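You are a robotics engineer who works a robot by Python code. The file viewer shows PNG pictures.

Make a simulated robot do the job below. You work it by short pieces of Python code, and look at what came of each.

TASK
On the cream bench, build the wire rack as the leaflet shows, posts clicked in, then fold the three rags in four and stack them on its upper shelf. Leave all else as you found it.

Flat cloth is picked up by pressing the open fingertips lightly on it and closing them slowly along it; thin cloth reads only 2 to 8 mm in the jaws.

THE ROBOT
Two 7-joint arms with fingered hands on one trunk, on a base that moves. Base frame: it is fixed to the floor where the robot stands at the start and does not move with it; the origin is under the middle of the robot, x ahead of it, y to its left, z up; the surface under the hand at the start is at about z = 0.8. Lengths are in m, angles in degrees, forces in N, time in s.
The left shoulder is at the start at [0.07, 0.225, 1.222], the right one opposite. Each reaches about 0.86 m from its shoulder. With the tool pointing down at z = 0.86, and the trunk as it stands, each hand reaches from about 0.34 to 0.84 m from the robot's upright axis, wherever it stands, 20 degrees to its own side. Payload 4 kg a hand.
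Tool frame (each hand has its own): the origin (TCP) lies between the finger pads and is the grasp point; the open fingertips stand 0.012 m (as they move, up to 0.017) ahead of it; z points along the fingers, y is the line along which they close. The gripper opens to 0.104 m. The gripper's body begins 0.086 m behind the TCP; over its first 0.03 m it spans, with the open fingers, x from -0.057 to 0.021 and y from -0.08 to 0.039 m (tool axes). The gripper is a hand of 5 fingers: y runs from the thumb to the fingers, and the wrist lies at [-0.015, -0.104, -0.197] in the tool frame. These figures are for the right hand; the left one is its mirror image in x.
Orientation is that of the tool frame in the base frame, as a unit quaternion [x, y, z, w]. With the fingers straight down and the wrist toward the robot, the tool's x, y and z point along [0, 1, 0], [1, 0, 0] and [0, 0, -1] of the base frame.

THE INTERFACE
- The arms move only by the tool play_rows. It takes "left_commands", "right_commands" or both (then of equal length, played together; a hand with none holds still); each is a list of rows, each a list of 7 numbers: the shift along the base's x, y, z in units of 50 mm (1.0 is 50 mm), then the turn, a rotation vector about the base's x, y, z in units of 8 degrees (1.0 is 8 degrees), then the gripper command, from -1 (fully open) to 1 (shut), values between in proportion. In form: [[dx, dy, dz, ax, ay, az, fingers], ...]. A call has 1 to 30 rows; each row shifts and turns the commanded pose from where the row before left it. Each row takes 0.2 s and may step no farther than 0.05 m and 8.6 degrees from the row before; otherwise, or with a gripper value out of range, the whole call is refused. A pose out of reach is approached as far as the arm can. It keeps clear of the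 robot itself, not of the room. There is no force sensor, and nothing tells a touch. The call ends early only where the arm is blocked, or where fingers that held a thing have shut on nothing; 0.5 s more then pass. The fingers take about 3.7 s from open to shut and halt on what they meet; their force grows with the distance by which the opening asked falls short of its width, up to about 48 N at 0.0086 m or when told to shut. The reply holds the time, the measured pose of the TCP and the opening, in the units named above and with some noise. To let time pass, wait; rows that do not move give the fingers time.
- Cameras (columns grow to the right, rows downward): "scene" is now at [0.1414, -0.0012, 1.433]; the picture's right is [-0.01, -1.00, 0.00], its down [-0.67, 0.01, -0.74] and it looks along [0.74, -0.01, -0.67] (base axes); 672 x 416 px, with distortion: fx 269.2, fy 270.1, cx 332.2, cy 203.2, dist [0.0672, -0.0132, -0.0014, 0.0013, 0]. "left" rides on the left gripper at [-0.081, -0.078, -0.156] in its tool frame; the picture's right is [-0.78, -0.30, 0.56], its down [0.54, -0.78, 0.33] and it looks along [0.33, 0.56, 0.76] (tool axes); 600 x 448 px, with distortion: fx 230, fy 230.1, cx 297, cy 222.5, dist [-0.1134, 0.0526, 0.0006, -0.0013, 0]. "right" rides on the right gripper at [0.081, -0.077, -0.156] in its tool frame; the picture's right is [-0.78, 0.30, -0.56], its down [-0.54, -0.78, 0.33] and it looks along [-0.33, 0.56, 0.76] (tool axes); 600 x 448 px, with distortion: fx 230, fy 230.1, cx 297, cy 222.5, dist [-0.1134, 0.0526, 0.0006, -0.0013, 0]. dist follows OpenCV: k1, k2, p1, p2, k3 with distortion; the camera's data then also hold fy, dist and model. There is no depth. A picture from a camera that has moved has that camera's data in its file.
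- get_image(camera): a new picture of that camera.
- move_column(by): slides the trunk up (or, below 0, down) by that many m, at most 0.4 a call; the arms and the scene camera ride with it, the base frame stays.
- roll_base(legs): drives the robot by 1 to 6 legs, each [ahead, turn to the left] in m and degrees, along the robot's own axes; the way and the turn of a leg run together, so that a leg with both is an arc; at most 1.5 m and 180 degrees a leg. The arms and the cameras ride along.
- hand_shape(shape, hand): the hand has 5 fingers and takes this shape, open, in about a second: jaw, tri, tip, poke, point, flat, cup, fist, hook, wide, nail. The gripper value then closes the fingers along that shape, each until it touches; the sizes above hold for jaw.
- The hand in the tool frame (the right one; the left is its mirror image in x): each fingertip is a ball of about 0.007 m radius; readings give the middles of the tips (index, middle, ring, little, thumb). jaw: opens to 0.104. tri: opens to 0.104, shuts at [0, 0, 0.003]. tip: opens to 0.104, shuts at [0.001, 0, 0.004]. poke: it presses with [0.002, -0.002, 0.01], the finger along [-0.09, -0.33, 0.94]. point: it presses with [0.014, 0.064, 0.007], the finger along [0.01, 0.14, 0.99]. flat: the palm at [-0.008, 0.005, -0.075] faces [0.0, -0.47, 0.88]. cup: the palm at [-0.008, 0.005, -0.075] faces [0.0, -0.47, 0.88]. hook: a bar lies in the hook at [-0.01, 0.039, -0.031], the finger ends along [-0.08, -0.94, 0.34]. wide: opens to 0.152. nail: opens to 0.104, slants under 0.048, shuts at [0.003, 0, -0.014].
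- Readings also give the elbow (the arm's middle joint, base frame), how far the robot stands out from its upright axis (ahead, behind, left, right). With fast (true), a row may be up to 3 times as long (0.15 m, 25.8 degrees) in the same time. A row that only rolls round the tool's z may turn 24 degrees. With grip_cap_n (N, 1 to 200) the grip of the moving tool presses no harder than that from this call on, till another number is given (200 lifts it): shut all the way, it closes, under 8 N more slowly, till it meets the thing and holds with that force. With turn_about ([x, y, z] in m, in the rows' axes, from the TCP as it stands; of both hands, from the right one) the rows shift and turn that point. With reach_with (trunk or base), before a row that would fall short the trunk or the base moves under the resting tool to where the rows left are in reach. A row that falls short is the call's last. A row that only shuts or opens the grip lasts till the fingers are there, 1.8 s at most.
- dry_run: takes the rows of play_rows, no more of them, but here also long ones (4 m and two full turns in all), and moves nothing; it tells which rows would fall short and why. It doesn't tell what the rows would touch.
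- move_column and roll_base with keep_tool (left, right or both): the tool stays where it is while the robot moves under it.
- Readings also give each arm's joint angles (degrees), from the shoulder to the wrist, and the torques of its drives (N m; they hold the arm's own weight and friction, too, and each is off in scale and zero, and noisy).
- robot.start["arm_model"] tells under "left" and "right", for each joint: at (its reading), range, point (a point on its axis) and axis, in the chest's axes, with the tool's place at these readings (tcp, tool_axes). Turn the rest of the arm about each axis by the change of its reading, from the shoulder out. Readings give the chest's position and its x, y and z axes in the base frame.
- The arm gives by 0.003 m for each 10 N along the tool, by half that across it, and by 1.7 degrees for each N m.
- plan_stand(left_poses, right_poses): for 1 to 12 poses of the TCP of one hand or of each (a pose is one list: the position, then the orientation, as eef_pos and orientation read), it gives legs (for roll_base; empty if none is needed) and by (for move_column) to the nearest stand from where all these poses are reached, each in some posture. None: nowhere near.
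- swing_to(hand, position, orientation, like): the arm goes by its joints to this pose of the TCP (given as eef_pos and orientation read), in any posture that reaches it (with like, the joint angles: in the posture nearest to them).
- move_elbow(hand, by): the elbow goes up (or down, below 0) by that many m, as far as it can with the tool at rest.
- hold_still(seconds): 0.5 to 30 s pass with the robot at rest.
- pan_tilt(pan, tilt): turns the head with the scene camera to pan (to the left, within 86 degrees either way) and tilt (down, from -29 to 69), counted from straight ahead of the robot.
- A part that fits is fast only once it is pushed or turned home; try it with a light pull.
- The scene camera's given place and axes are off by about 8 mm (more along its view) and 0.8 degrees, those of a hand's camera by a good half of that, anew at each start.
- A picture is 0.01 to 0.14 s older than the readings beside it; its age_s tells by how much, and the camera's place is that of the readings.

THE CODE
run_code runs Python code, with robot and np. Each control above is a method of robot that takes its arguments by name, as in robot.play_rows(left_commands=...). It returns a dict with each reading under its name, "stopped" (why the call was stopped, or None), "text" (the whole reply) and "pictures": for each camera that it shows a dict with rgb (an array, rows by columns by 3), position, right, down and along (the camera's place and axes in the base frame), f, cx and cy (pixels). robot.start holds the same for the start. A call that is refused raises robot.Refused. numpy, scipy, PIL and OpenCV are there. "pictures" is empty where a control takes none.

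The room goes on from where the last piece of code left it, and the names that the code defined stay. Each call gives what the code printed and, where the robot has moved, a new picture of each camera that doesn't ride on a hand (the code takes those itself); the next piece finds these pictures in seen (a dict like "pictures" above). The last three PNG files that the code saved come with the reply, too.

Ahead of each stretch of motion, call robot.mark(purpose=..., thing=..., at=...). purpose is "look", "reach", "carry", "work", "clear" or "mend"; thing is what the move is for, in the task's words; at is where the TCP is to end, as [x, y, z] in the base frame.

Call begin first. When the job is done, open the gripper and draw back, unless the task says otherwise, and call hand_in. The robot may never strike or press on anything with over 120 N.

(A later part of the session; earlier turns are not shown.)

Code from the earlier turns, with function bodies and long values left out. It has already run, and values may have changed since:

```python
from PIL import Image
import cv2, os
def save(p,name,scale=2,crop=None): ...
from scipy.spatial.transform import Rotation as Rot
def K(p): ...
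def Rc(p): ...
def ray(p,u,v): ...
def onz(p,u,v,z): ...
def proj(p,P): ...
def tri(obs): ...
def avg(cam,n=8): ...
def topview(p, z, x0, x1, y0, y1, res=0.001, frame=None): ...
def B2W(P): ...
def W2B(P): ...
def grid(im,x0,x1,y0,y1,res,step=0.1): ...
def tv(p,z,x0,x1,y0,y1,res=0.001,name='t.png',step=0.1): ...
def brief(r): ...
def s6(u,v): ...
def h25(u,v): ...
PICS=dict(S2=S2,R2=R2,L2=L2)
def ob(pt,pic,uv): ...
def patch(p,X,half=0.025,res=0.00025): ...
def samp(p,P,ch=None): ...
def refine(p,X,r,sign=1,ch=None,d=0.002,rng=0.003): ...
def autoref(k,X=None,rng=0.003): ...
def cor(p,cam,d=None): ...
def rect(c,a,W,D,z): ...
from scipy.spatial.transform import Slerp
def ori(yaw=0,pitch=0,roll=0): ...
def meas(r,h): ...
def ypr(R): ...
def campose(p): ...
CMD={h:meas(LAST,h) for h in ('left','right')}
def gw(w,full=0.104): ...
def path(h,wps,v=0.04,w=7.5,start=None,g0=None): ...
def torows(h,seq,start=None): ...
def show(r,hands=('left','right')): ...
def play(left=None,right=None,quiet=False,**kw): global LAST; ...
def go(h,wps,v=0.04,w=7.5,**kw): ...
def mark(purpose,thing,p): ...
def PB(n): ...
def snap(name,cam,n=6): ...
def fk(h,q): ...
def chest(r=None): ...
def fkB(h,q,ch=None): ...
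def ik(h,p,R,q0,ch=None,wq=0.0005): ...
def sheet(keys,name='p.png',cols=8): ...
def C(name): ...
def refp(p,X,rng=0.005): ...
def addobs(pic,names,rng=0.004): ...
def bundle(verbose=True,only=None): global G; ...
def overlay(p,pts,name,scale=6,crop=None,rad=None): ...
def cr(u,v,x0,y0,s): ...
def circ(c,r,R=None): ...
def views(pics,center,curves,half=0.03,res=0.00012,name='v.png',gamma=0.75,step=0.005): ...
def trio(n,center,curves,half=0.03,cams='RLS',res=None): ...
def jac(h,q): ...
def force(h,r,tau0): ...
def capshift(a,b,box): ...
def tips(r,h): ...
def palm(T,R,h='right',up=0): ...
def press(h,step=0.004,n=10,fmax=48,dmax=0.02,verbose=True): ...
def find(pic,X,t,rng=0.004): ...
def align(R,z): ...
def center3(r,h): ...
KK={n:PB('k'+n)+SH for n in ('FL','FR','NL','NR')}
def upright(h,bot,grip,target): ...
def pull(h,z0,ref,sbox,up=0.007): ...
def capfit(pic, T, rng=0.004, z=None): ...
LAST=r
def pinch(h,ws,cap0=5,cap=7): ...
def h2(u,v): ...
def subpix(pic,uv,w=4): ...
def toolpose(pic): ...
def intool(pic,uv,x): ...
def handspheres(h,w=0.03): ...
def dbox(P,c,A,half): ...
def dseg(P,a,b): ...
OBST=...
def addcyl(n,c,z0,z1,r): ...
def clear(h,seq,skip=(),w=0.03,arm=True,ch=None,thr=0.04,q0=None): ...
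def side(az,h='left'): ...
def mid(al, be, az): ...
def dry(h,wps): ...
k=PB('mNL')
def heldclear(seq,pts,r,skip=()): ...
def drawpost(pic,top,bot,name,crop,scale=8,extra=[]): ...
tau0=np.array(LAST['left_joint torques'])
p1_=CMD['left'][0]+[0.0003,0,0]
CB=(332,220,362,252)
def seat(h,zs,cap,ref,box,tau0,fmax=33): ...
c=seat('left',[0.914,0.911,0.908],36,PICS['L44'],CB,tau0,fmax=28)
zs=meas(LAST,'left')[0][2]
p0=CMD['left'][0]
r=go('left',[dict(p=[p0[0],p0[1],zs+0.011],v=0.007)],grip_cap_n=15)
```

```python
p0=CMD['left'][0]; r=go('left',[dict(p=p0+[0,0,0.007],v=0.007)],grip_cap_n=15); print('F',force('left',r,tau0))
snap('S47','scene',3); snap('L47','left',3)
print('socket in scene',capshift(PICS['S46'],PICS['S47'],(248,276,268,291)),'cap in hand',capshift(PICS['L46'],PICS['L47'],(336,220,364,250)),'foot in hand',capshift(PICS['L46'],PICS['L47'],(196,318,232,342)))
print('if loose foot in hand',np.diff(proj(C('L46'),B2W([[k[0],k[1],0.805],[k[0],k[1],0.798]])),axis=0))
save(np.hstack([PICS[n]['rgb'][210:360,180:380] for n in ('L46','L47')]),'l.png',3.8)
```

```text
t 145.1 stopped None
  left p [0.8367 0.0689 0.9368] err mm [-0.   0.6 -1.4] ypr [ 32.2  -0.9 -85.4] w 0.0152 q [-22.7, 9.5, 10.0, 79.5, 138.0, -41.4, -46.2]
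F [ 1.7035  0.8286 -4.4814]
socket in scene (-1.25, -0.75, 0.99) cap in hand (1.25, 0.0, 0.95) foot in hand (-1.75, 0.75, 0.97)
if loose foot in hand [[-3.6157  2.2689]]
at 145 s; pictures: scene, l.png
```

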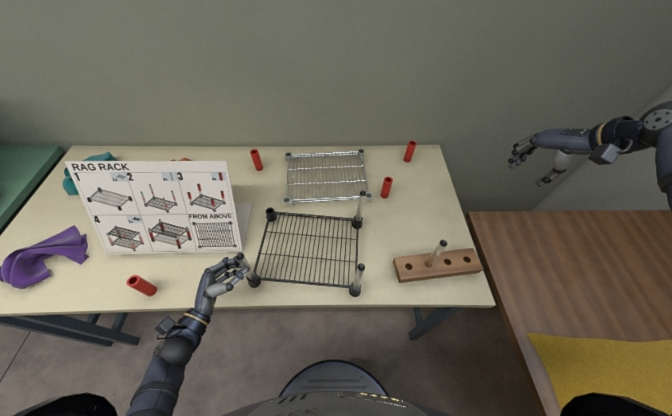

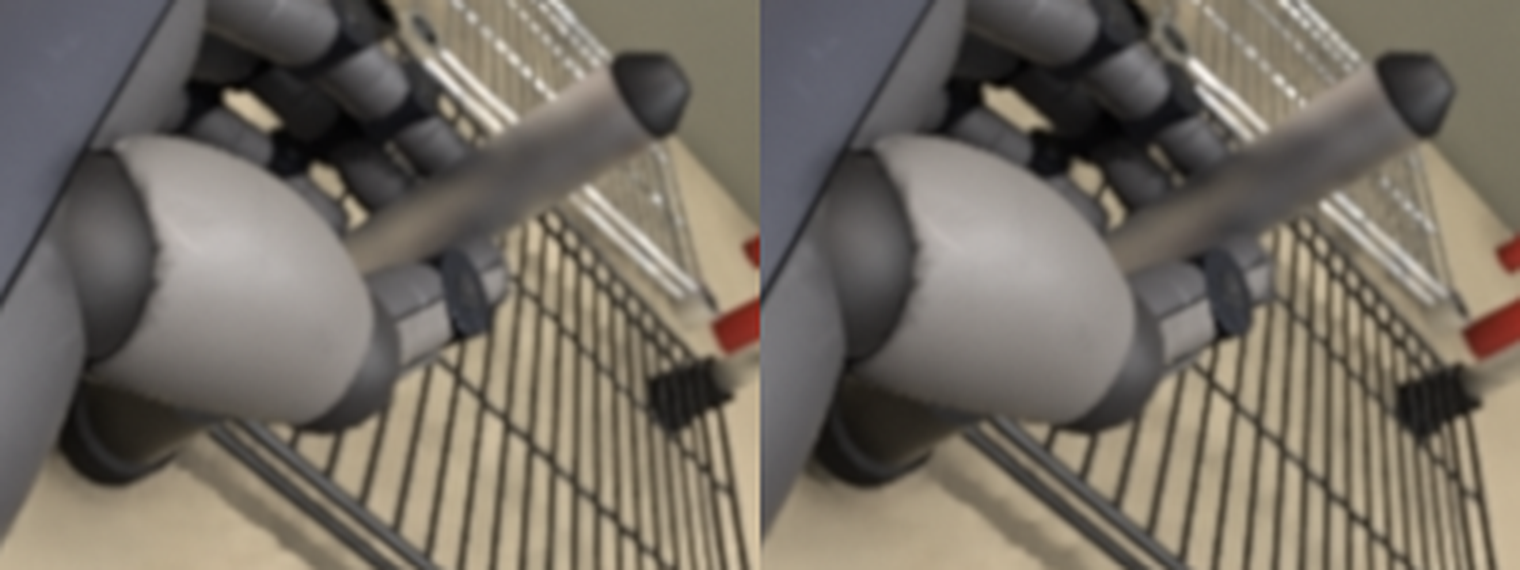

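```python
p0=CMD['left'][0]; R_=CMD['left'][1]; zt=R_.apply([0,0,1]); zt[2]=0
mark('clear','post',[0.72,0.0,1.0])
r=go('left',[dict(p=[p0[0],p0[1],0.9265],v=0.006),dict(g=gw(0.05),n=1),dict(p=np.array([p0[0],p0[1],0.935])-0.045*zt,n=3)],grip_cap_n=7)
snap('L48','left'); snap('S48','scene'); save(C('L48'),'l.png',2)
x,y,hd=LAST['robot x, y, heading']; ax=W2B(LAST['chest position']); print(ax)
ims=[]
for z in (0.15,0.25):
    im=topview(C('L38'),z,0.7,1.45,-0.7,0.05,0.0012); im=grid(im,0.7,1.45,-0.7,0.05,0.0012,0.1); cv2.circle(im,(int((ax[0]-0.7)/0.0012),int((0.05-ax[1])/0.0012)),int(0.27/0.0012),(255,0,0),1); ims.append(im)
Image.fromarray(np.hstack(ims)).save('t.png')
```

```text
t 147.6 stopped None
  left p [0.7979 0.044  0.9348] err mm [-0.8 -0.5 -0.2] ypr [ 32.2  -1.  -85.6] w 0.0498 q [-25.1, 12.7, 12.8, 77.8, 141.0, -46.0, -45.8]
[ 1.0696 -0.3394  1.4216]
at 148 s; pictures: scene, l.png, t.png
```

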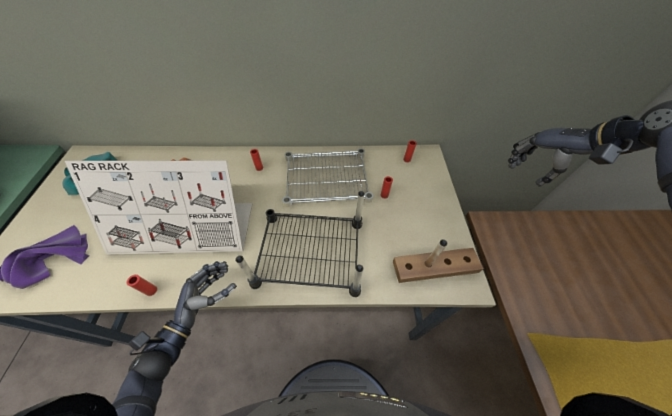

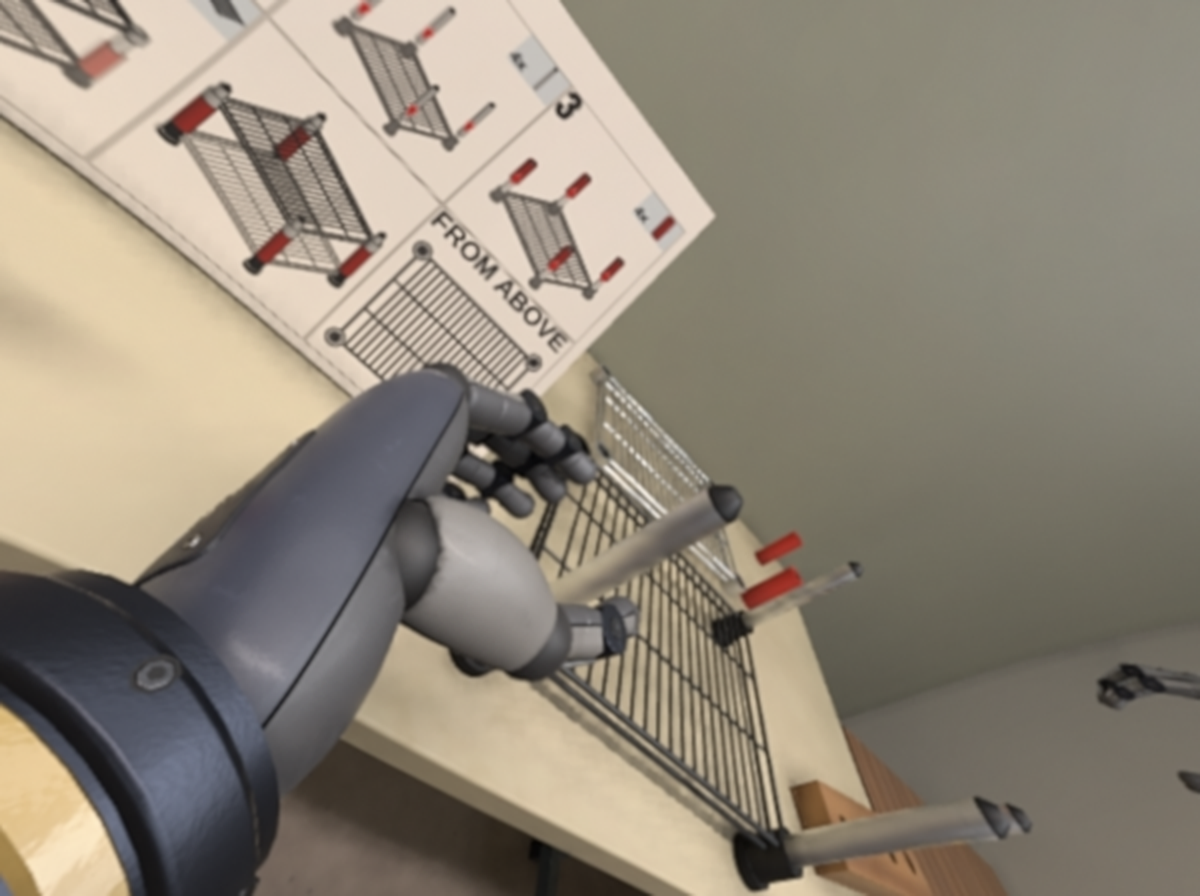

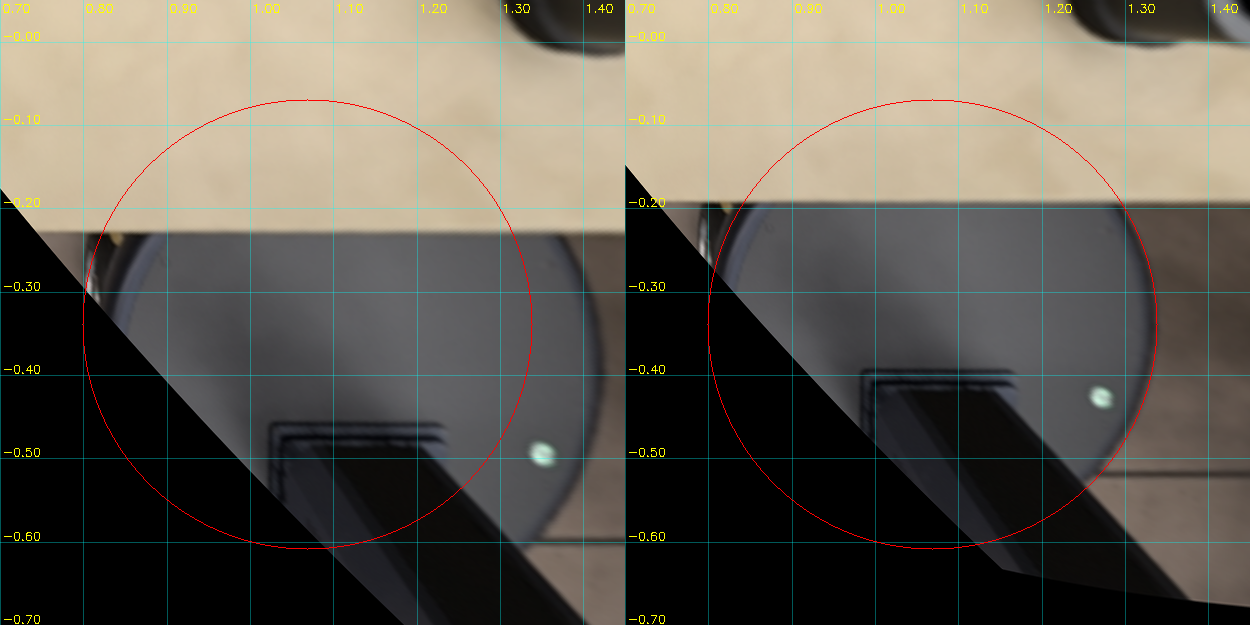

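```python
for n,pic in (('NL','S48'),('FR','S48'),('NR','S48')): print(n,capfit(pic,[*KK[n][:2],0.987],0.006))
print('FL',find('S48',PB('mFL'),'k',0.006))
addcyl('postNL',KK['NL'],0.8,0.987,0.009)
OBST['holder']=lambda P:dbox(P,np.array([1.39,0.116,0.815]),Rot.from_euler('z',0.12).as_matrix(),np.array([0.125,0.032,0.015]))
def ikswivel(h,p,R,ch,q0,n=14):
    sols=[]
    rng=np.random.default_rng(0)
    for i in range(n):
        q,e,ea=ik(h,p,R,np.array(q0)+rng.normal(0,35,7)*(i>0),ch)
        if e<0.001 and ea<0.5: sols.append(q)
    return sols
def armclear(h,q,ch,skip=()):
    pts=fkB(h,q,ch)[2]; F=np.linspace(pts[3],pts[5],10); o={n:round(float((f(F)-0.045).min()),3) for n,f in OBST.items() if n not in skip}; n=min(o,key=o.get); return n,o[n]
def side(az,h='left',el=0):
    z=np.array([np.cos(np.radians(az)),np.sin(np.radians(az)),0]); x=np.array([0,0,-1.]) if h=='left' else np.array([0,0,1.]); y=np.cross(z,x)
    R=Rot.from_matrix(np.stack([x,y,z],1)); return Rot.from_rotvec(np.cross([0,0,1.],z)*np.radians(el))*R
for cz in (1.22,1.32):
  ch=(np.array([1.07,-0.19,cz]),chest()[1])
  for az in (140,155,170):
    p=np.array([0.86,0.30,0.937]); R=side(az,'right')
    print(cz,az); clear('right',[(p,R,0)],arm=False,skip=('kFL',),w=0.02)
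    for q in ikswivel('right',p,R,ch,[20,0,-30,60,100,-30,-30],6): print('   ',q.round(0),fkB('right',q,ch)[2][3].round(2),armclear('right',q,ch))
```

```text
NL [0.8381 0.0706 0.987 ]
FR [1.1583 0.2715 0.987 ]
NR [1.137  0.0432 0.987 ]
FL [0.8585 0.3026 0.8436]
1.22 140
clearance (m,row,sphere of 84): {'base': (0.034, 0, 78)} q end 
    [ -4. -22. -44.  82.  79.  30.  -8.] [ 1.16 -0.13  0.92] ('base', 0.039)
    [ -6. -23. -42.  82.  76.  28.  -7.] [ 1.15 -0.14  0.92] ('base', 0.039)
    [ -2. -19. -47.  82.  84.  34.  -9.] [ 1.17 -0.12  0.91] ('base', 0.037)
    [ -4. -22. -44.  82.  78.  30.  -8.] [ 1.16 -0.13  0.92] ('base', 0.039)
    [ -0. -18. -49.  82.  86.  36. -10.] [ 1.18 -0.11  0.91] ('postNR', 0.036)
    [ -4. -21. -45.  82.  80.  31.  -9.] [ 1.16 -0.13  0.92] ('base', 0.038)
1.22 155
clearance (m,row,sphere of 84): {'base': (0.034, 0, 78)} q end 
    [ -4. -18. -38.  88. 109.  10. -36.] [ 1.18 -0.12  0.91] ('postNR', 0.013)
    [ -6. -20. -35.  88. 113.   7. -43.] [ 1.17 -0.13  0.91] ('postNR', 0.02)
    [ -5. -19. -37.  88. 111.   9. -39.] [ 1.18 -0.13  0.91] ('postNR', 0.017)
    [ -7. -22. -33.  88. 120.   5. -53.] [ 1.16 -0.14  0.92] ('postNR', 0.024)
    [  3. -11. -46.  88. 107.  20. -24.] [ 1.22 -0.09  0.9 ] ('postNR', -0.009)
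    [ -3. -17. -39.  88. 108.  11. -34.] [ 1.19 -0.12  0.91] ('postNR', 0.011)
1.22 170
clearance (m,row,sphere of 84): {'base': (0.034, 0, 78)} q end 
    [ 16.   1. -55.  88. 132.  14. -29.] [ 1.29 -0.02  0.91] ('postNR', -0.015)
    [ 15.   1. -54.  88. 134.  13. -32.] [ 1.28 -0.02  0.9 ] ('postNR', -0.017)
    [ -4. -23. -24.  88.  57. -21.  11.] [ 1.16 -0.12  0.92] ('postNR', -0.007)
    [ 13.  -1. -51.  88. 143.  11. -44.] [ 1.27 -0.04  0.9 ] ('postNR', -0.023)
    [ 19.   3. -59.  88. 127.  17. -19.] [ 1.3  -0.    0.91] ('postNR', -0.006)
    [ -4. -23. -24.  88.  57. -21.  11.] [ 1.16 -0.12  0.92] ('postNR', -0.007)
1.32 140
clearance (m,row,sphere of 84): {'base': (0.034, 0, 78)} q end 
    [  6. -16. -53.  60.  71.  43.  19.] [ 1.19 -0.08  1.01] ('postNR', 0.017)
    [  9. -14. -58.  60.  78.  47.  18.] [ 1.2  -0.06  1.01] ('postNR', 0.006)
    [  6. -16. -53.  60.  71.  44.  19.] [ 1.19 -0.08  1.01] ('postNR', 0.016)
    [  9. -14. -58.  60.  78.  47.  17.] [ 1.2  -0.06  1.01] ('postNR', 0.004)
    [  9. -14. -58.  60.  77.  47.  18.] [ 1.2  -0.06  1.01] ('postNR', 0.006)
1.32 155
clearance (m,row,sphere of 84): {'base': (0.034, 0, 78)} q end 
    [ 10.  -7. -56.  67.  74.  29.  24.] [ 1.24 -0.05  1.  ] ('postNR', -0.034)
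    [ 11.  -7. -57.  67.  75.  29.  23.] [ 1.24 -0.05  1.  ] ('postNR', -0.035)
    [ 13.  -5. -61.  67.  80.  32.  22.] [ 1.25 -0.04  1.  ] ('postNR', -0.043)
    [ 12.  -6. -60.  67.  79.  31.  23.] [ 1.25 -0.04  1.  ] ('postNR', -0.041)
1.32 170
clearance (m,row,sphere of 84): {'base': (0.034, 0, 78)} q end 
    [  0. -20. -21.  68. 109. -21. -40.] [ 1.17 -0.1   1.01] ('postNR', -0.017)
    [ -0. -22. -18.  68. 105. -23. -39.] [ 1.17 -0.1   1.02] ('postNR', -0.013)
    [  2. -17. -26.  68. 120. -18. -46.] [ 1.19 -0.09  1.01] ('postNR', -0.027)
    [ 23.   2. -70.  68.  75.  23.  40.] [1.29 0.01 1.02] ('postNR', -0.0)
    [ 24.   3. -72.  68.  78.  25.  39.] [1.29 0.02 1.02] ('postNR', 0.003)
    [  1. -19. -23.  68. 113. -20. -42.] [ 1.18 -0.1   1.01] ('postNR', -0.021)
at 148 s; pictures: none, as the robot has not moved
```

```python
q=PB('q6'); k=np.array([0.8595,0.3005,0.8436])
for y in (-55,-62):
    wps=[dict(p=[0.80,0.05,1.06],R=Slerp([0,1],Rot.concatenate([CMD['left'][1],ori(-40)]))(0.4)),dict(p=[1.05,0.13,1.08],R=ori(-45)),dict(p=[q[0],q[1],1.02],R=ori(y))]
    r=dry('left',wps+[dict(p=[q[0],q[1],0.948]),dict(p=[q[0],q[1],1.02]),dict(p=[1.15,0.16,1.03],R=ori(-40)),dict(p=[k[0],k[1],1.02],R=ori(-15)),dict(p=[k[0],k[1],0.94])])
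clear('left',path('left',wps),w=0.04)
```

```text
left hand would fall short: row 3, 4, 5 (row 3: the arm would meet the robot's body; short by 0.007 m and 0.0 degrees; another posture of the arm reaches the last pose; with reach_with the robot looks for a place from which the rows are in reach)
left hand would fall short: row 3, 4, 5 (row 3: the arm would meet the robot's body; short by 0.004 m and 0.0 degrees; another posture of the arm reaches the last pose; with reach_with the robot looks for a place from which the rows are in reach)
clearance (m,row,sphere of 84): {'postNL': (0.0294, 1, 0), 'q6': (0.0313, 23, 68)} q end [ 41. -21. -63.  59.  26. -59.   3.]
at 148 s; pictures: scene
```

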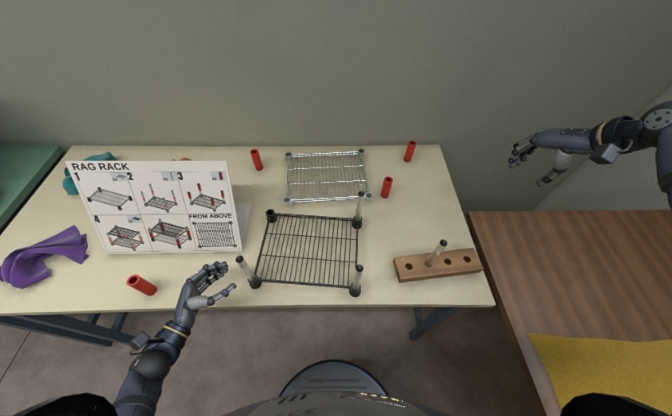

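```python
for y,rl in ((-70,0),(-80,0),(-60,-8),(-60,8)):
    Rq=ori(y,0,rl)
    wps=[dict(p=[0.80,0.05,1.06],R=Slerp([0,1],Rot.concatenate([CMD['left'][1],ori(-40)]))(0.4)),dict(p=[1.05,0.13,1.08],R=ori(-50)),dict(p=[q[0],q[1],1.02],R=Rq)]
    print(y,rl); r=dry('left',wps+[dict(p=[q[0],q[1],0.948]),dict(p=[q[0],q[1],1.02]),dict(p=[1.15,0.16,1.03],R=ori(-45,0,rl)),dict(p=[k[0],k[1],1.02],R=ori(-15,0,rl)),dict(p=[k[0],k[1],0.94])])
```

```text
-70 0
left hand would fall short: row 4, 5 (row 4: the arm would meet the robot's body; short by 0.059 m and 0.0 degrees; another posture of the arm reaches the last pose; with reach_with the robot looks for a place from which the rows are in reach)
-80 0
left hand would fall short: row 4, 5 (row 4: the arm would meet the robot's body; short by 0.073 m and 0.0 degrees; another posture of the arm reaches the last pose; with reach_with the robot looks for a place from which the rows are in reach)
-60 -8
left hand would fall short: row 4, 5 (row 4: the arm would meet the robot's body; short by 0.047 m and 0.0 degrees; another posture of the arm reaches the last pose; with reach_with the robot looks for a place from which the rows are in reach)
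-60 8
left hand would fall short: row 3, 4, 5 (row 3: the arm would meet the robot's body; short by 0.01 m and 0.0 degrees; another posture of the arm reaches the last pose; with reach_with the robot looks for a place from which the rows are in reach)
at 148 s; pictures: scene
```

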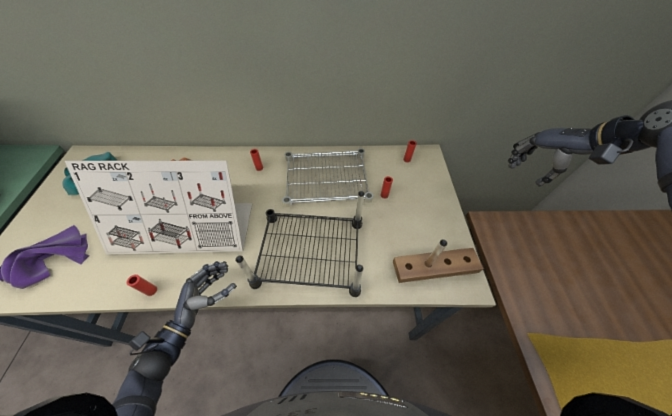

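```python
mark('reach','post',[q[0],q[1],0.948])
wps=[dict(p=[0.79,0.04,1.06],R=Slerp([0,1],Rot.concatenate([CMD['left'][1],ori(-40)]))(0.35)),dict(p=[1.0,0.12,1.08],R=ori(-35,0,-10)),dict(p=[1.22,0.16,1.06],R=ori(-36),g=gw(0.036))]
r=go('left',wps,v=0.045,w=8)
def rigid(r0,r1):
    c0,A0=chest(r0); c1,A1=chest(r1); a=np.arctan2(A1[1,0],A1[0,0])-np.arctan2(A0[1,0],A0[0,0]); Q=Rot.from_euler('z',a)
    for h in CMD: CMD[h]=(c1+Q.apply(CMD[h][0]-c0),Q*CMD[h][1])
def base(legs,**kw):
    global LAST
    r0=LAST; r=robot.roll_base(legs=legs,**kw); LAST=r
    for h in CMD: CMD[h]=meas(r,h)
    brief(r); return r
def column(by,**kw):
    global LAST
    r=robot.move_column(by=by,**kw); LAST=r
    for h in CMD: CMD[h]=meas(r,h)
    brief(r); return r
r=base([[0,-9]])
Rq=ori(-45)
r=dry('left',[dict(p=[q[0],q[1],1.02],R=Rq),dict(p=[q[0],q[1],0.948]),dict(p=[q[0],q[1],1.02]),dict(p=[1.15,0.16,1.03],R=ori(-35)),dict(p=[k[0],k[1],1.02],R=ori(-15)),dict(p=[k[0],k[1],0.94])])
```

```text
t 152.2 stopped None
  left p [1.2188 0.1596 1.0595] err mm [-1.2 -0.4 -0.5] ypr [-36.2  -0.2   0.2] w 0.0369 q [40.4, -2.0, -60.3, 87.2, 17.0, -75.7, 29.5]
t 153.7 stopped None
left B [1.2971 0.1294 1.0596] w 0.0376 q [40.3, -1.8, -60.2, 87.3, 17.1, -75.6, 29.4] elb [ 0.9236 -0.0196  1.178 ]
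right B [1.6129 0.1399 1.1201] w 0.049 q [27.7, 54.2, -10.3, 79.7, 74.4, -72.4, -34.1] elb [ 1.5833 -0.2449  1.258 ]
base [ 1.0655 -0.3405] hd -9.599999999999998 chest z 1.4221
every row is in reach
at 154 s; pictures: scene
```

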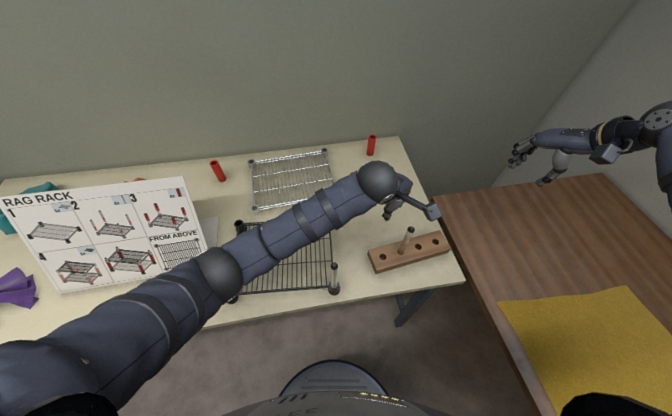

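```python
r=go('left',[dict(p=[q[0],q[1],1.015],R=Rq,n=3),dict(n=1)])
snap('L50','left'); T=capfit('L50',q); print(T,q)
t,R=meas(LAST,'left'); overlay(C('L50'),list(t+R.apply(LAST['left_fingertips']))+[T-[0,0,s] for s in (0,0.036,0.06,0.09,0.12,0.15)],'o.png',8,(230,200,390,320),0.0062)
```

```text
t 155.0 stopped None
  left p [1.3592 0.1133 1.0149] err mm [-1.1  0.5 -0.1] ypr [-44.8   0.1  -0.2] w 0.0376 q [50.1, -8.2, -78.4, 71.1, 22.0, -63.4, 45.1]
[1.3604 0.1129 0.9799] [1.3603 0.1128 0.9799]
at 155 s; pictures: scene, o.png
```

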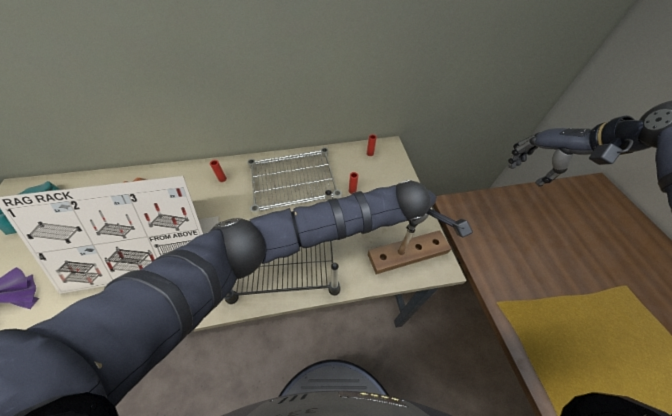

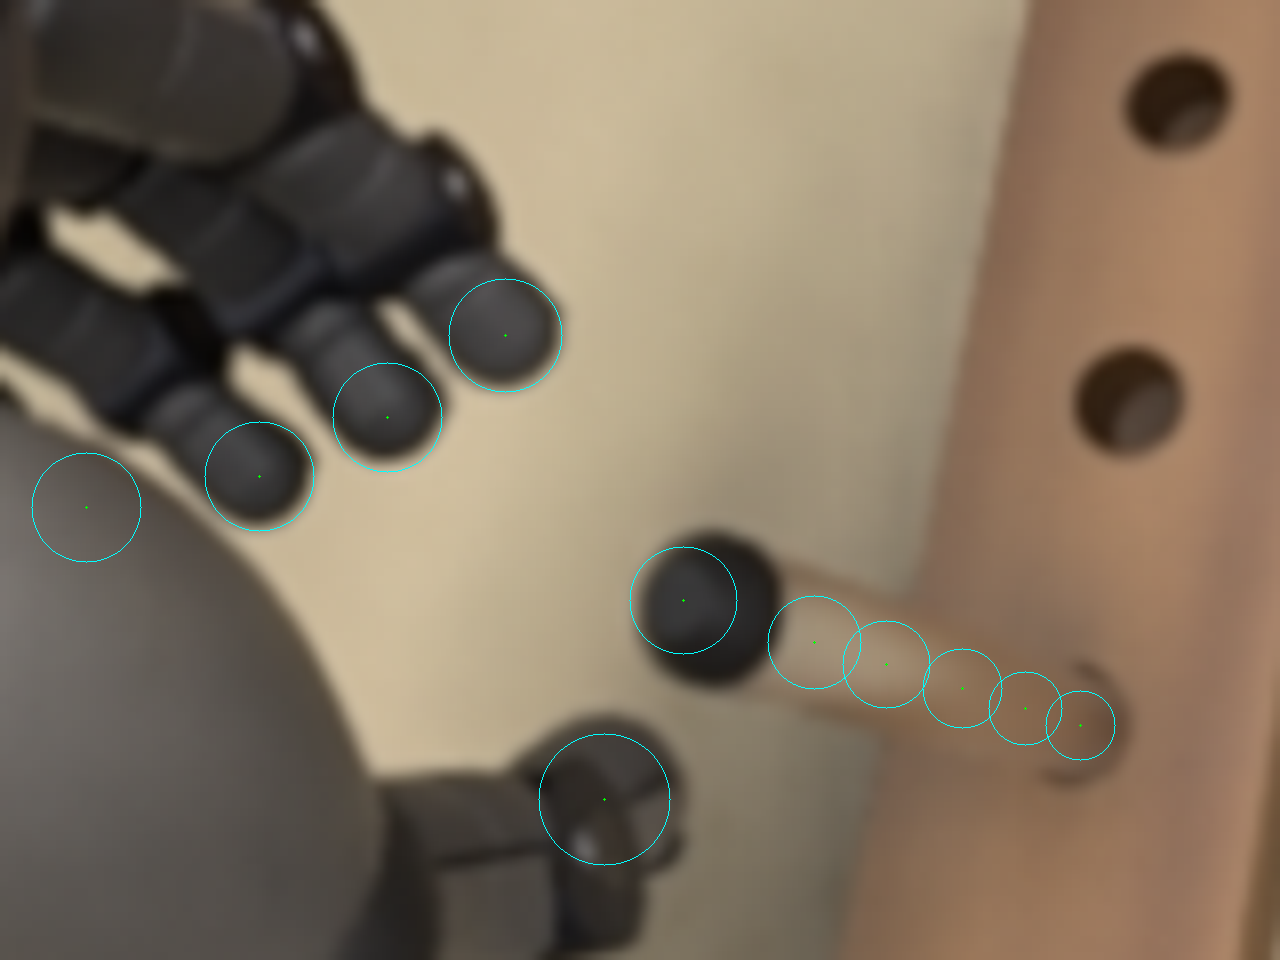

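```python
pg=np.array([T[0],T[1],0.948])-Rq.apply([-0.0022,0.0,0])
r=go('left',[dict(p=pg+[0.0005,-0.0002,0.045],n=1),dict(p=pg+[0.0005,-0.0002,0],n=3)]); t,R=meas(r,'left'); e=pg-t; print(R.inv().apply(T-[0,0,0.036]-t))
r=go('left',[dict(p=CMD['left'][0]+[e[0]*0.8,e[1]*0.8,0],g=gw(0.0325),n=1)]+[dict(g=gw(w),n=1) for w in (0.029,0.0255,0.022,0.0187,0.0155)],grip_cap_n=5); print(tips(r,'left'),center3(r,'left'))
c=snap('L51','left',3);t,R=meas(LAST,'left'); overlay(c,list(t+R.apply(LAST['left_fingertips']))+[T-[0,0,s] for s in (0,0.036,0.06,0.09,0.12,0.15)],'o.png',8,(230,200,370,320),0.0062)
```

```text
t 156.3 stopped None
  left p [1.3579 0.1147 0.9474] err mm [-1.4  0.4 -0.6] ypr [-44.9   0.1  -0.2] w 0.0376 q [50.0, -9.7, -87.6, 60.4, 22.7, -51.7, 50.2]
[-0.003   0.0005  0.0035]
t 158.7 stopped None
  left p [1.3591 0.1145 0.9484] err mm [-0.9  0.4  0.4] ypr [-44.9   0.1  -0.2] w 0.0182 q [50.0, -9.9, -87.5, 60.3, 22.7, -51.8, 50.2]
[[-6.4, 15.7, 4.0], [11.3, 17.5, 4.6], [0.0, -14.6, 1.8]] (array([0.0039, 0.0021]), np.float64(0.017112966006646618))
at 159 s; pictures: scene, o.png
```

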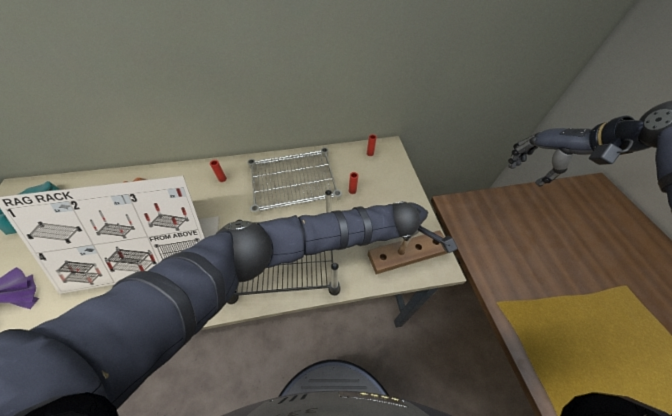

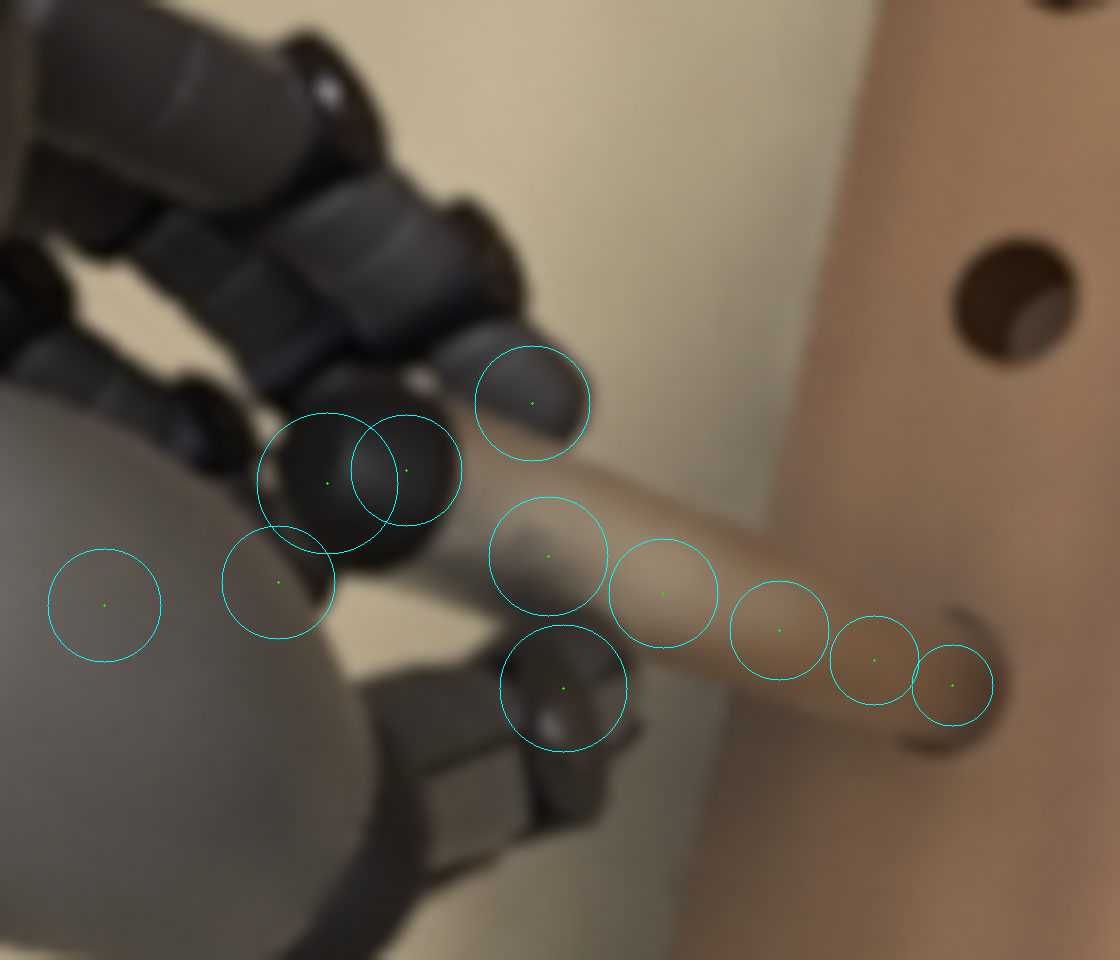

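```python
r=go('left',[dict(g=1,n=1),dict(n=1)],grip_cap_n=7); print(tips(r,'left'),center3(r,'left'))
c=snap('L52','left',3); LB=(266,248,288,272); print(capshift(PICS['L51'],PICS['L52'],LB))
p0=CMD['left'][0]; mark('carry','post',[k[0],k[1],0.955])
r=go('left',[dict(p=p0+[0,0,0.014],n=2)]); print(tips(r,'left'),center3(r,'left'))
c=snap('L53','left',3); print(capshift(PICS['L52'],PICS['L53'],LB)); t,R=meas(LAST,'left'); overlay(c,list(t+R.apply(LAST['left_fingertips']))+[t+R.apply([-0.001,0,s]) for s in (-0.032,0.004,0.03,0.06,0.09,0.12)],'o.png',8,(230,200,370,320),0.0062)
```

```text
t 159.3 stopped None
  left p [1.3591 0.1146 0.9482] err mm [-0.9  0.5  0.2] ypr [-44.8   0.1  -0.2] w 0.0175 q [50.0, -9.9, -87.5, 60.3, 22.7, -51.8, 50.2]
[[-6.4, 15.7, 4.0], [11.0, 13.5, 3.4], [-0.4, -12.1, 2.4]] (array([0.0008, 0.0027]), np.float64(0.014853873491478951))
(-0.5, -0.5, 0.97)
t 160.0 stopped None
  left p [1.3585 0.1153 0.9617] err mm [-1.5  1.2 -0.3] ypr [-44.8   0.1  -0.1] w 0.0163 q [50.9, -9.2, -86.8, 62.9, 23.2, -53.8, 50.1]
[[-6.4, 15.7, 4.0], [11.0, 13.5, 3.4], [-0.4, -12.1, 2.4]] (array([0.0008, 0.0027]), np.float64(0.014853873491478951))
(-0.25, 0.25, 0.99)
at 160 s; pictures: scene, o.png
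```

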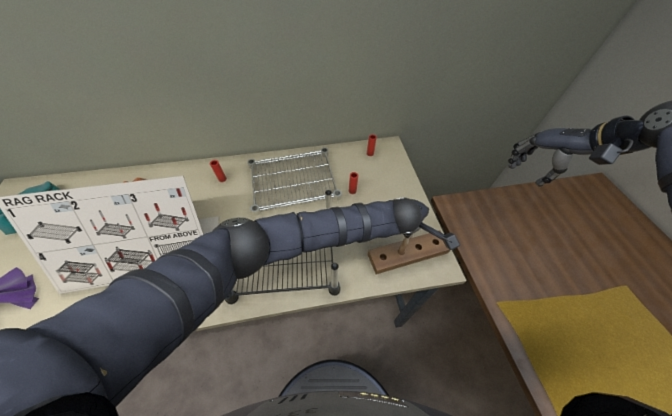

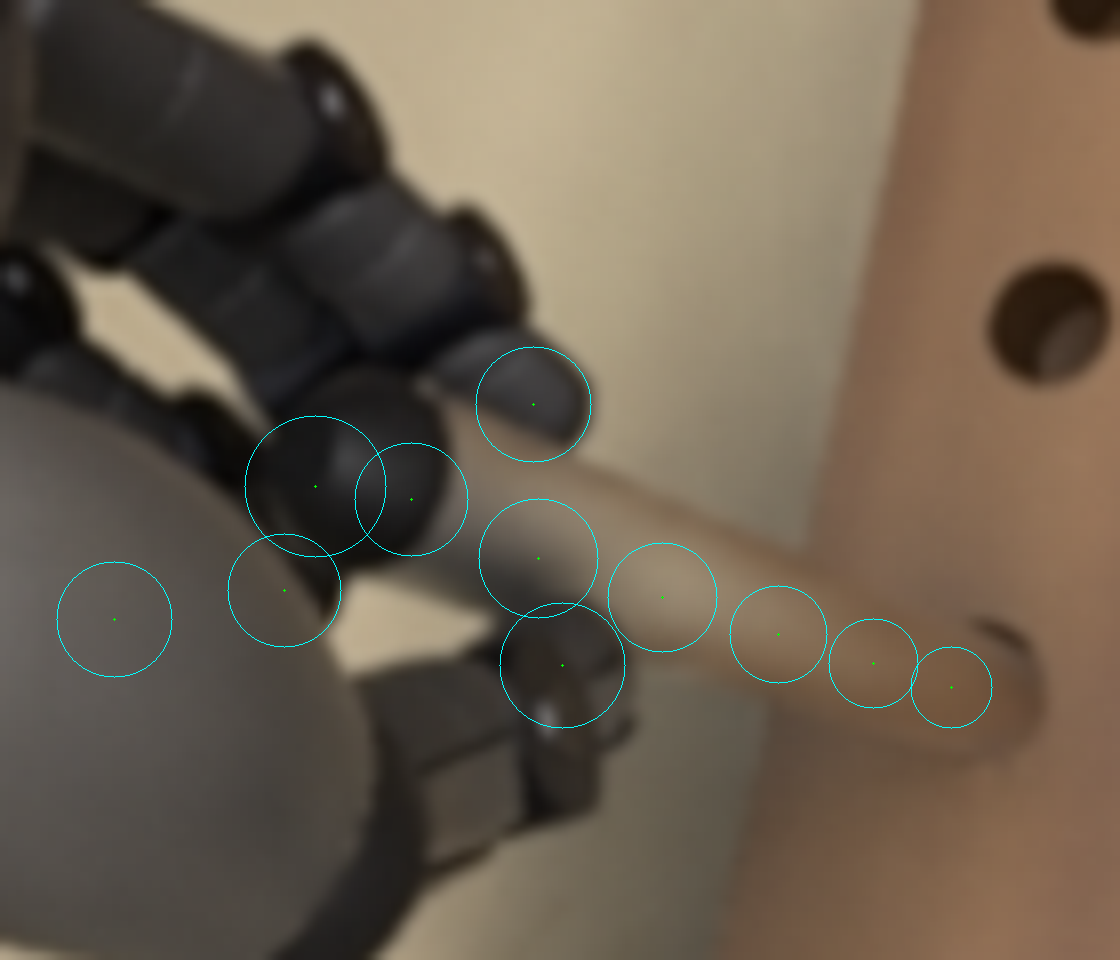

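```python
Rk=ori(-15); del OBST['q6']
wps=[dict(p=p0+[0,0,0.04],v=0.014),dict(p=[1.335,0.13,1.02],n=2),dict(p=[1.15,0.16,1.025],R=ori(-33)),dict(p=[1.0,0.22,1.02],R=ori(-23)),dict(p=[k[0]+0.02,k[1]-0.01,1.012],R=Rk),dict(p=np.array([k[0],k[1],1.0])-Rk.apply([-0.001,0.0,0]),n=2),dict(n=1)]
r=go('left',wps,v=0.045)
print(tips(r,'left'),center3(r,'left'))
t,R=meas(LAST,'left'); b=t+R.apply([-0.001,-0.001,0.142]); print(b,k)
trio(54,k,[(circ(k,0.0095),(0,255,0)),(circ(k,0.0145),(0,255,0)),(circ(b,0.009),(255,0,255))],cams='LS'); print(capshift(PICS['L53'],PICS['L54'],LB))
```

```text
t 164.5 stopped None
  left p [0.8566 0.3011 1.0001] err mm [-1.9  0.4  0.1] ypr [-15.2  -0.1   0.2] w 0.0163 q [54.5, 55.0, -78.9, 86.6, 44.9, -40.0, 42.6]
[[-5.6, 14.6, 3.9], [11.1, 13.6, 3.1], [-1.3, -14.1, 2.5]] (array([0.002 , 0.0011]), np.float64(0.01551041057602444))
[0.8568 0.2997 0.8581] [0.8595 0.3005 0.8436]
(1.0, 0.75, 0.97)
at 164 s; pictures: scene, v.png
```

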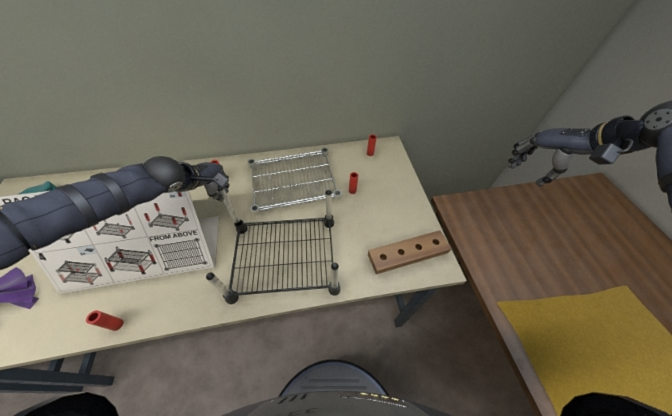

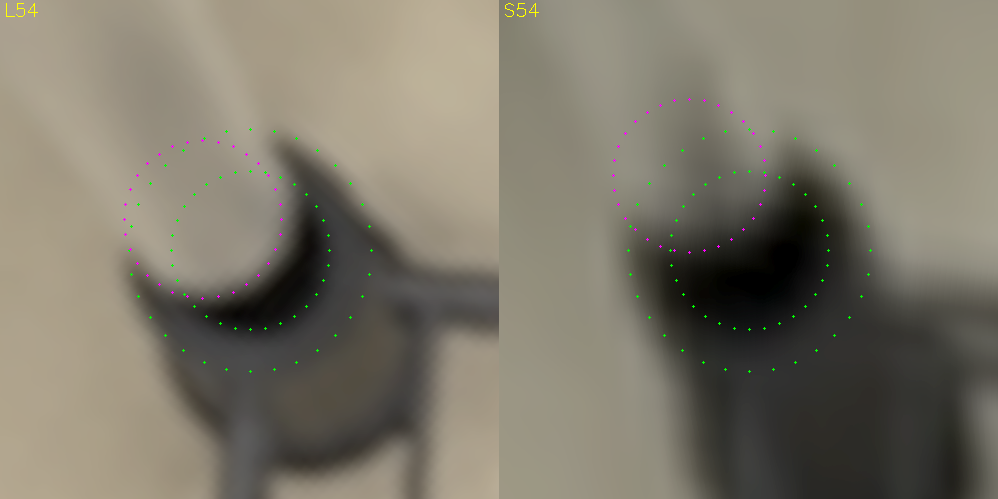

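```python
k=k+[-0.0004,-0.0003,0]
r=go('left',[dict(p=CMD['left'][0]+[0.0011,-0.0001,-0.0115],n=2)]); print(tips(r,'left'))
t,R=meas(LAST,'left'); b=np.array([k[0],k[1],t[2]-0.142])
trio(55,k,[(circ(k,0.0095),(0,255,0)),(circ(k,0.0145),(0,255,0)),(circ(b,0.009),(255,0,255))],cams='LS',half=0.02); print(capshift(PICS['L54'],PICS['L55'],LB))
```

```text
t 165.2 stopped None
  left p [0.858  0.301  0.9883] err mm [-1.6  0.3 -0.2] ypr [-15.2  -0.1   0.1] w 0.0163 q [53.4, 54.0, -78.9, 85.2, 43.9, -39.0, 43.0]
[[-5.6, 14.6, 3.9], [11.1, 13.6, 3.1], [-0.2, -13.4, 2.6]]
(-0.25, 0.0, 0.98)
at 165 s; pictures: scene, v.png
```

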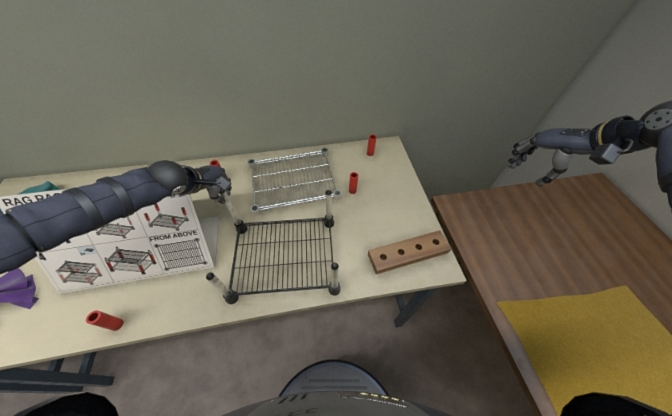

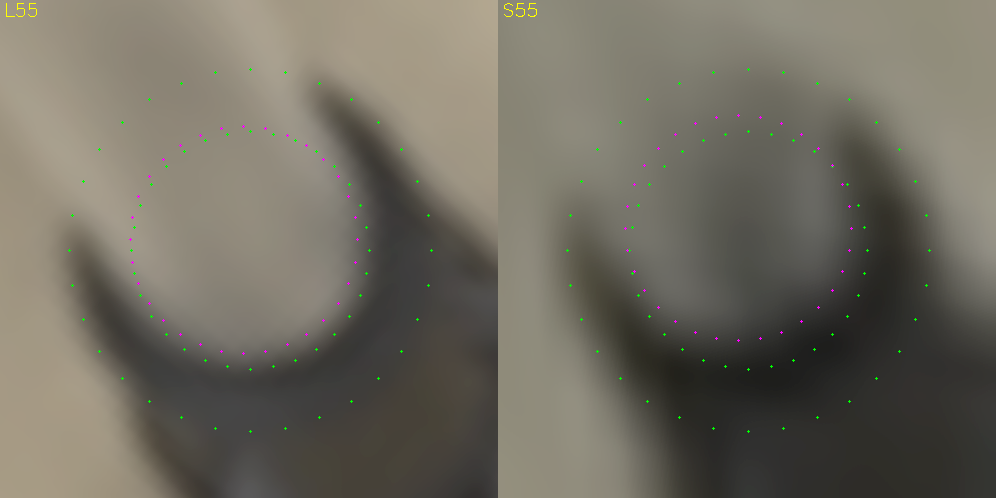

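```python
tau0=np.array(LAST['left_joint torques']); ok=True
for dz in (0.005,0.005):
    r=go('left',[dict(p=CMD['left'][0]-[0,0,dz],v=0.003)],quiet=True); c=avg('left',2); s=capshift(PICS['L55'],c,LB); print(meas(r,'left')[0],s,tips(r,'left'),force('left',r,tau0).round(1))
    if abs(s[0])>1.2 or abs(s[1])>1.2: ok=False; break
if ok:
    p0=CMD['left'][0]; mark('work','post',[p0[0],p0[1],0.952])
    c=seat('left',[0.956],7,PICS['L55'],LB,tau0); snap('L56','left',2); snap('S56','scene',3)
    c=seat('left',[0.947,0.941,0.939],24,PICS['L55'],LB,tau0,fmax=23)
save(c,'l.png',5,(230,200,420,340))
```

```text
[0.8583 0.3016 0.984 ] (-0.25, 0.25, 0.99) [[-5.6, 14.6, 3.9], [11.1, 13.6, 3.1], [-0.2, -13.4, 2.6]] [-0.3 -0.3  0.5]
[0.8582 0.3014 0.9786] (0.0, 0.0, 1.0) [[-5.6, 14.6, 3.9], [11.1, 13.6, 3.1], [-0.2, -13.4, 2.6]] [-0.7  0.1  0.5]
0.956 [0.8584 0.3014 0.9561] defl 0.1 F [ 0.2  0.9 -1.4] slip (0.25, 0.0, 0.99) [[-5.6, 14.6, 3.9], [11.1, 13.6, 3.1], [-0.2, -13.4, 2.6]]
0.947 [0.8583 0.3017 0.954 ] defl 7.0 F [-1.2 -1.  10.9] slip (-2.25, -4.25, 0.94) [[-9.0, 16.1, 3.2], [11.3, 9.9, 2.0], [0.1, -9.1, 0.5]]
0.941 [0.859  0.3018 0.9529] defl 11.9 F [-2.7 -1.1 18.9] slip (-3.25, -4.5, 0.95) [[-4.4, 16.2, 3.7], [11.3, 9.9, 2.0], [0.9, -10.2, 0.7]]
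0.939 [0.8585 0.3018 0.9527] defl 13.7 F [-3.1 -3.8 23.9] slip (-3.75, -5.0, 0.95) [[-5.9, 15.8, 3.5], [11.3, 9.9, 2.0], [0.9, -10.2, 0.7]]
at 170 s; pictures: scene, l.png
```

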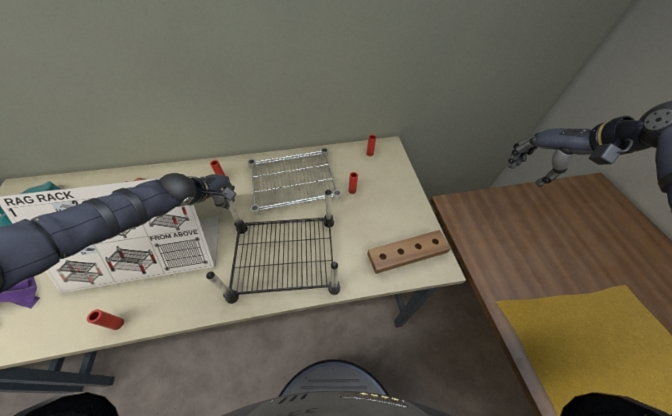

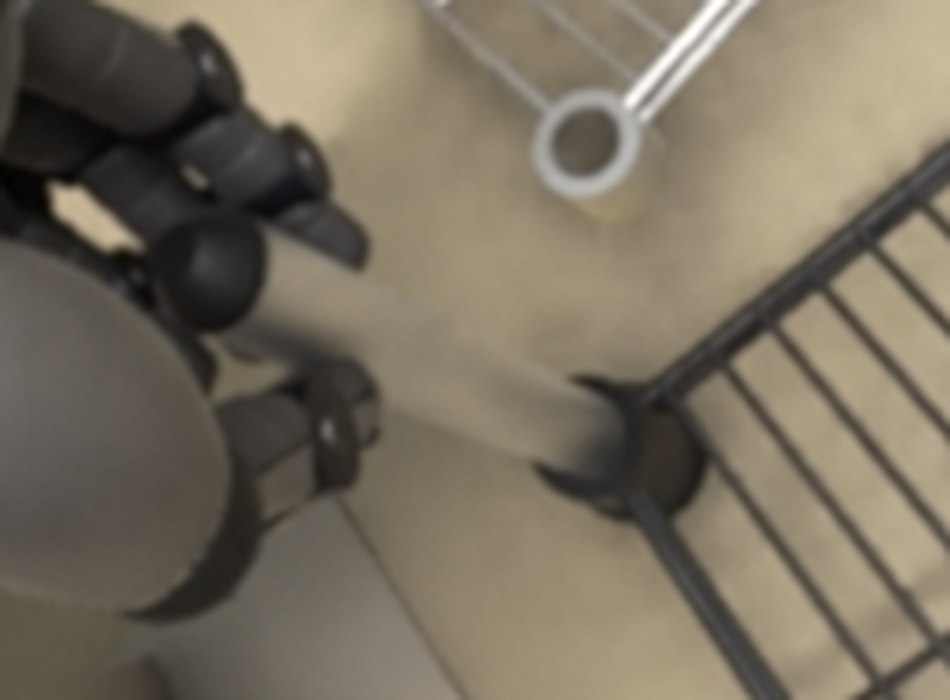

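```python
snap('L57','left',2); snap('S57','scene',3)
p0=CMD['left'][0]; r=go('left',[dict(p=[p0[0],p0[1],0.964],v=0.007)],grip_cap_n=12); print('F',force('left',r,tau0),tips(r,'left'))
snap('L58','left',2); snap('S58','scene',3)
us=proj(C('S56'),B2W(k))[0]; ul=proj(C('L56'),B2W(k))[0]
bs=(int(us[0])-7,int(us[1])-2,int(us[0])+9,int(us[1])+12); bl=(int(ul[0])-2,int(ul[1])-14,int(ul[0])+26,int(ul[1])+18)
for a,b_ in (('S57','L57'),('S58','L58')):
    s1=capshift(PICS['S56'],PICS[a],bs); s2=capshift(PICS['L56'],PICS[b_],bl); X,res=tri([(C(a),*(us+s1[:2])),(C(b_),*(ul+s2[:2]))]); print(((W2B(X)-k)*1e3).round(1),s1,s2)
print('scene shift for 8 mm lift',np.diff(proj(C('S56'),B2W([k,k+[0,0,0.008]])),axis=0))
save(np.hstack([PICS[n]['rgb'][200:340,240:420] for n in ('L57','L58')]),'l.png',4.2)
```

```text
t 171.0 stopped None
  left p [0.8585 0.3016 0.9649] err mm [-1.2  1.   0.9] ypr [-15.    0.2  -0. ] w 0.0137 q [52.0, 52.2, -80.0, 81.8, 42.1, -35.9, 44.3]
F [ 0.4078  2.12   -1.757 ] [[-7.1, 16.6, 5.3], [11.4, 11.7, 1.5], [0.9, -10.2, 0.7]]
[ 0.4 -1.1  1.8] (0.0, -0.25, 0.99) (0.0, 1.5, 0.98)
[-1.   1.7 -3.3] (0.0, 0.0, 0.99) (2.0, 1.25, 0.98)
scene shift for 8 mm lift [[-0.7015 -1.2577]]
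at 171 s; pictures: scene, l.png
```

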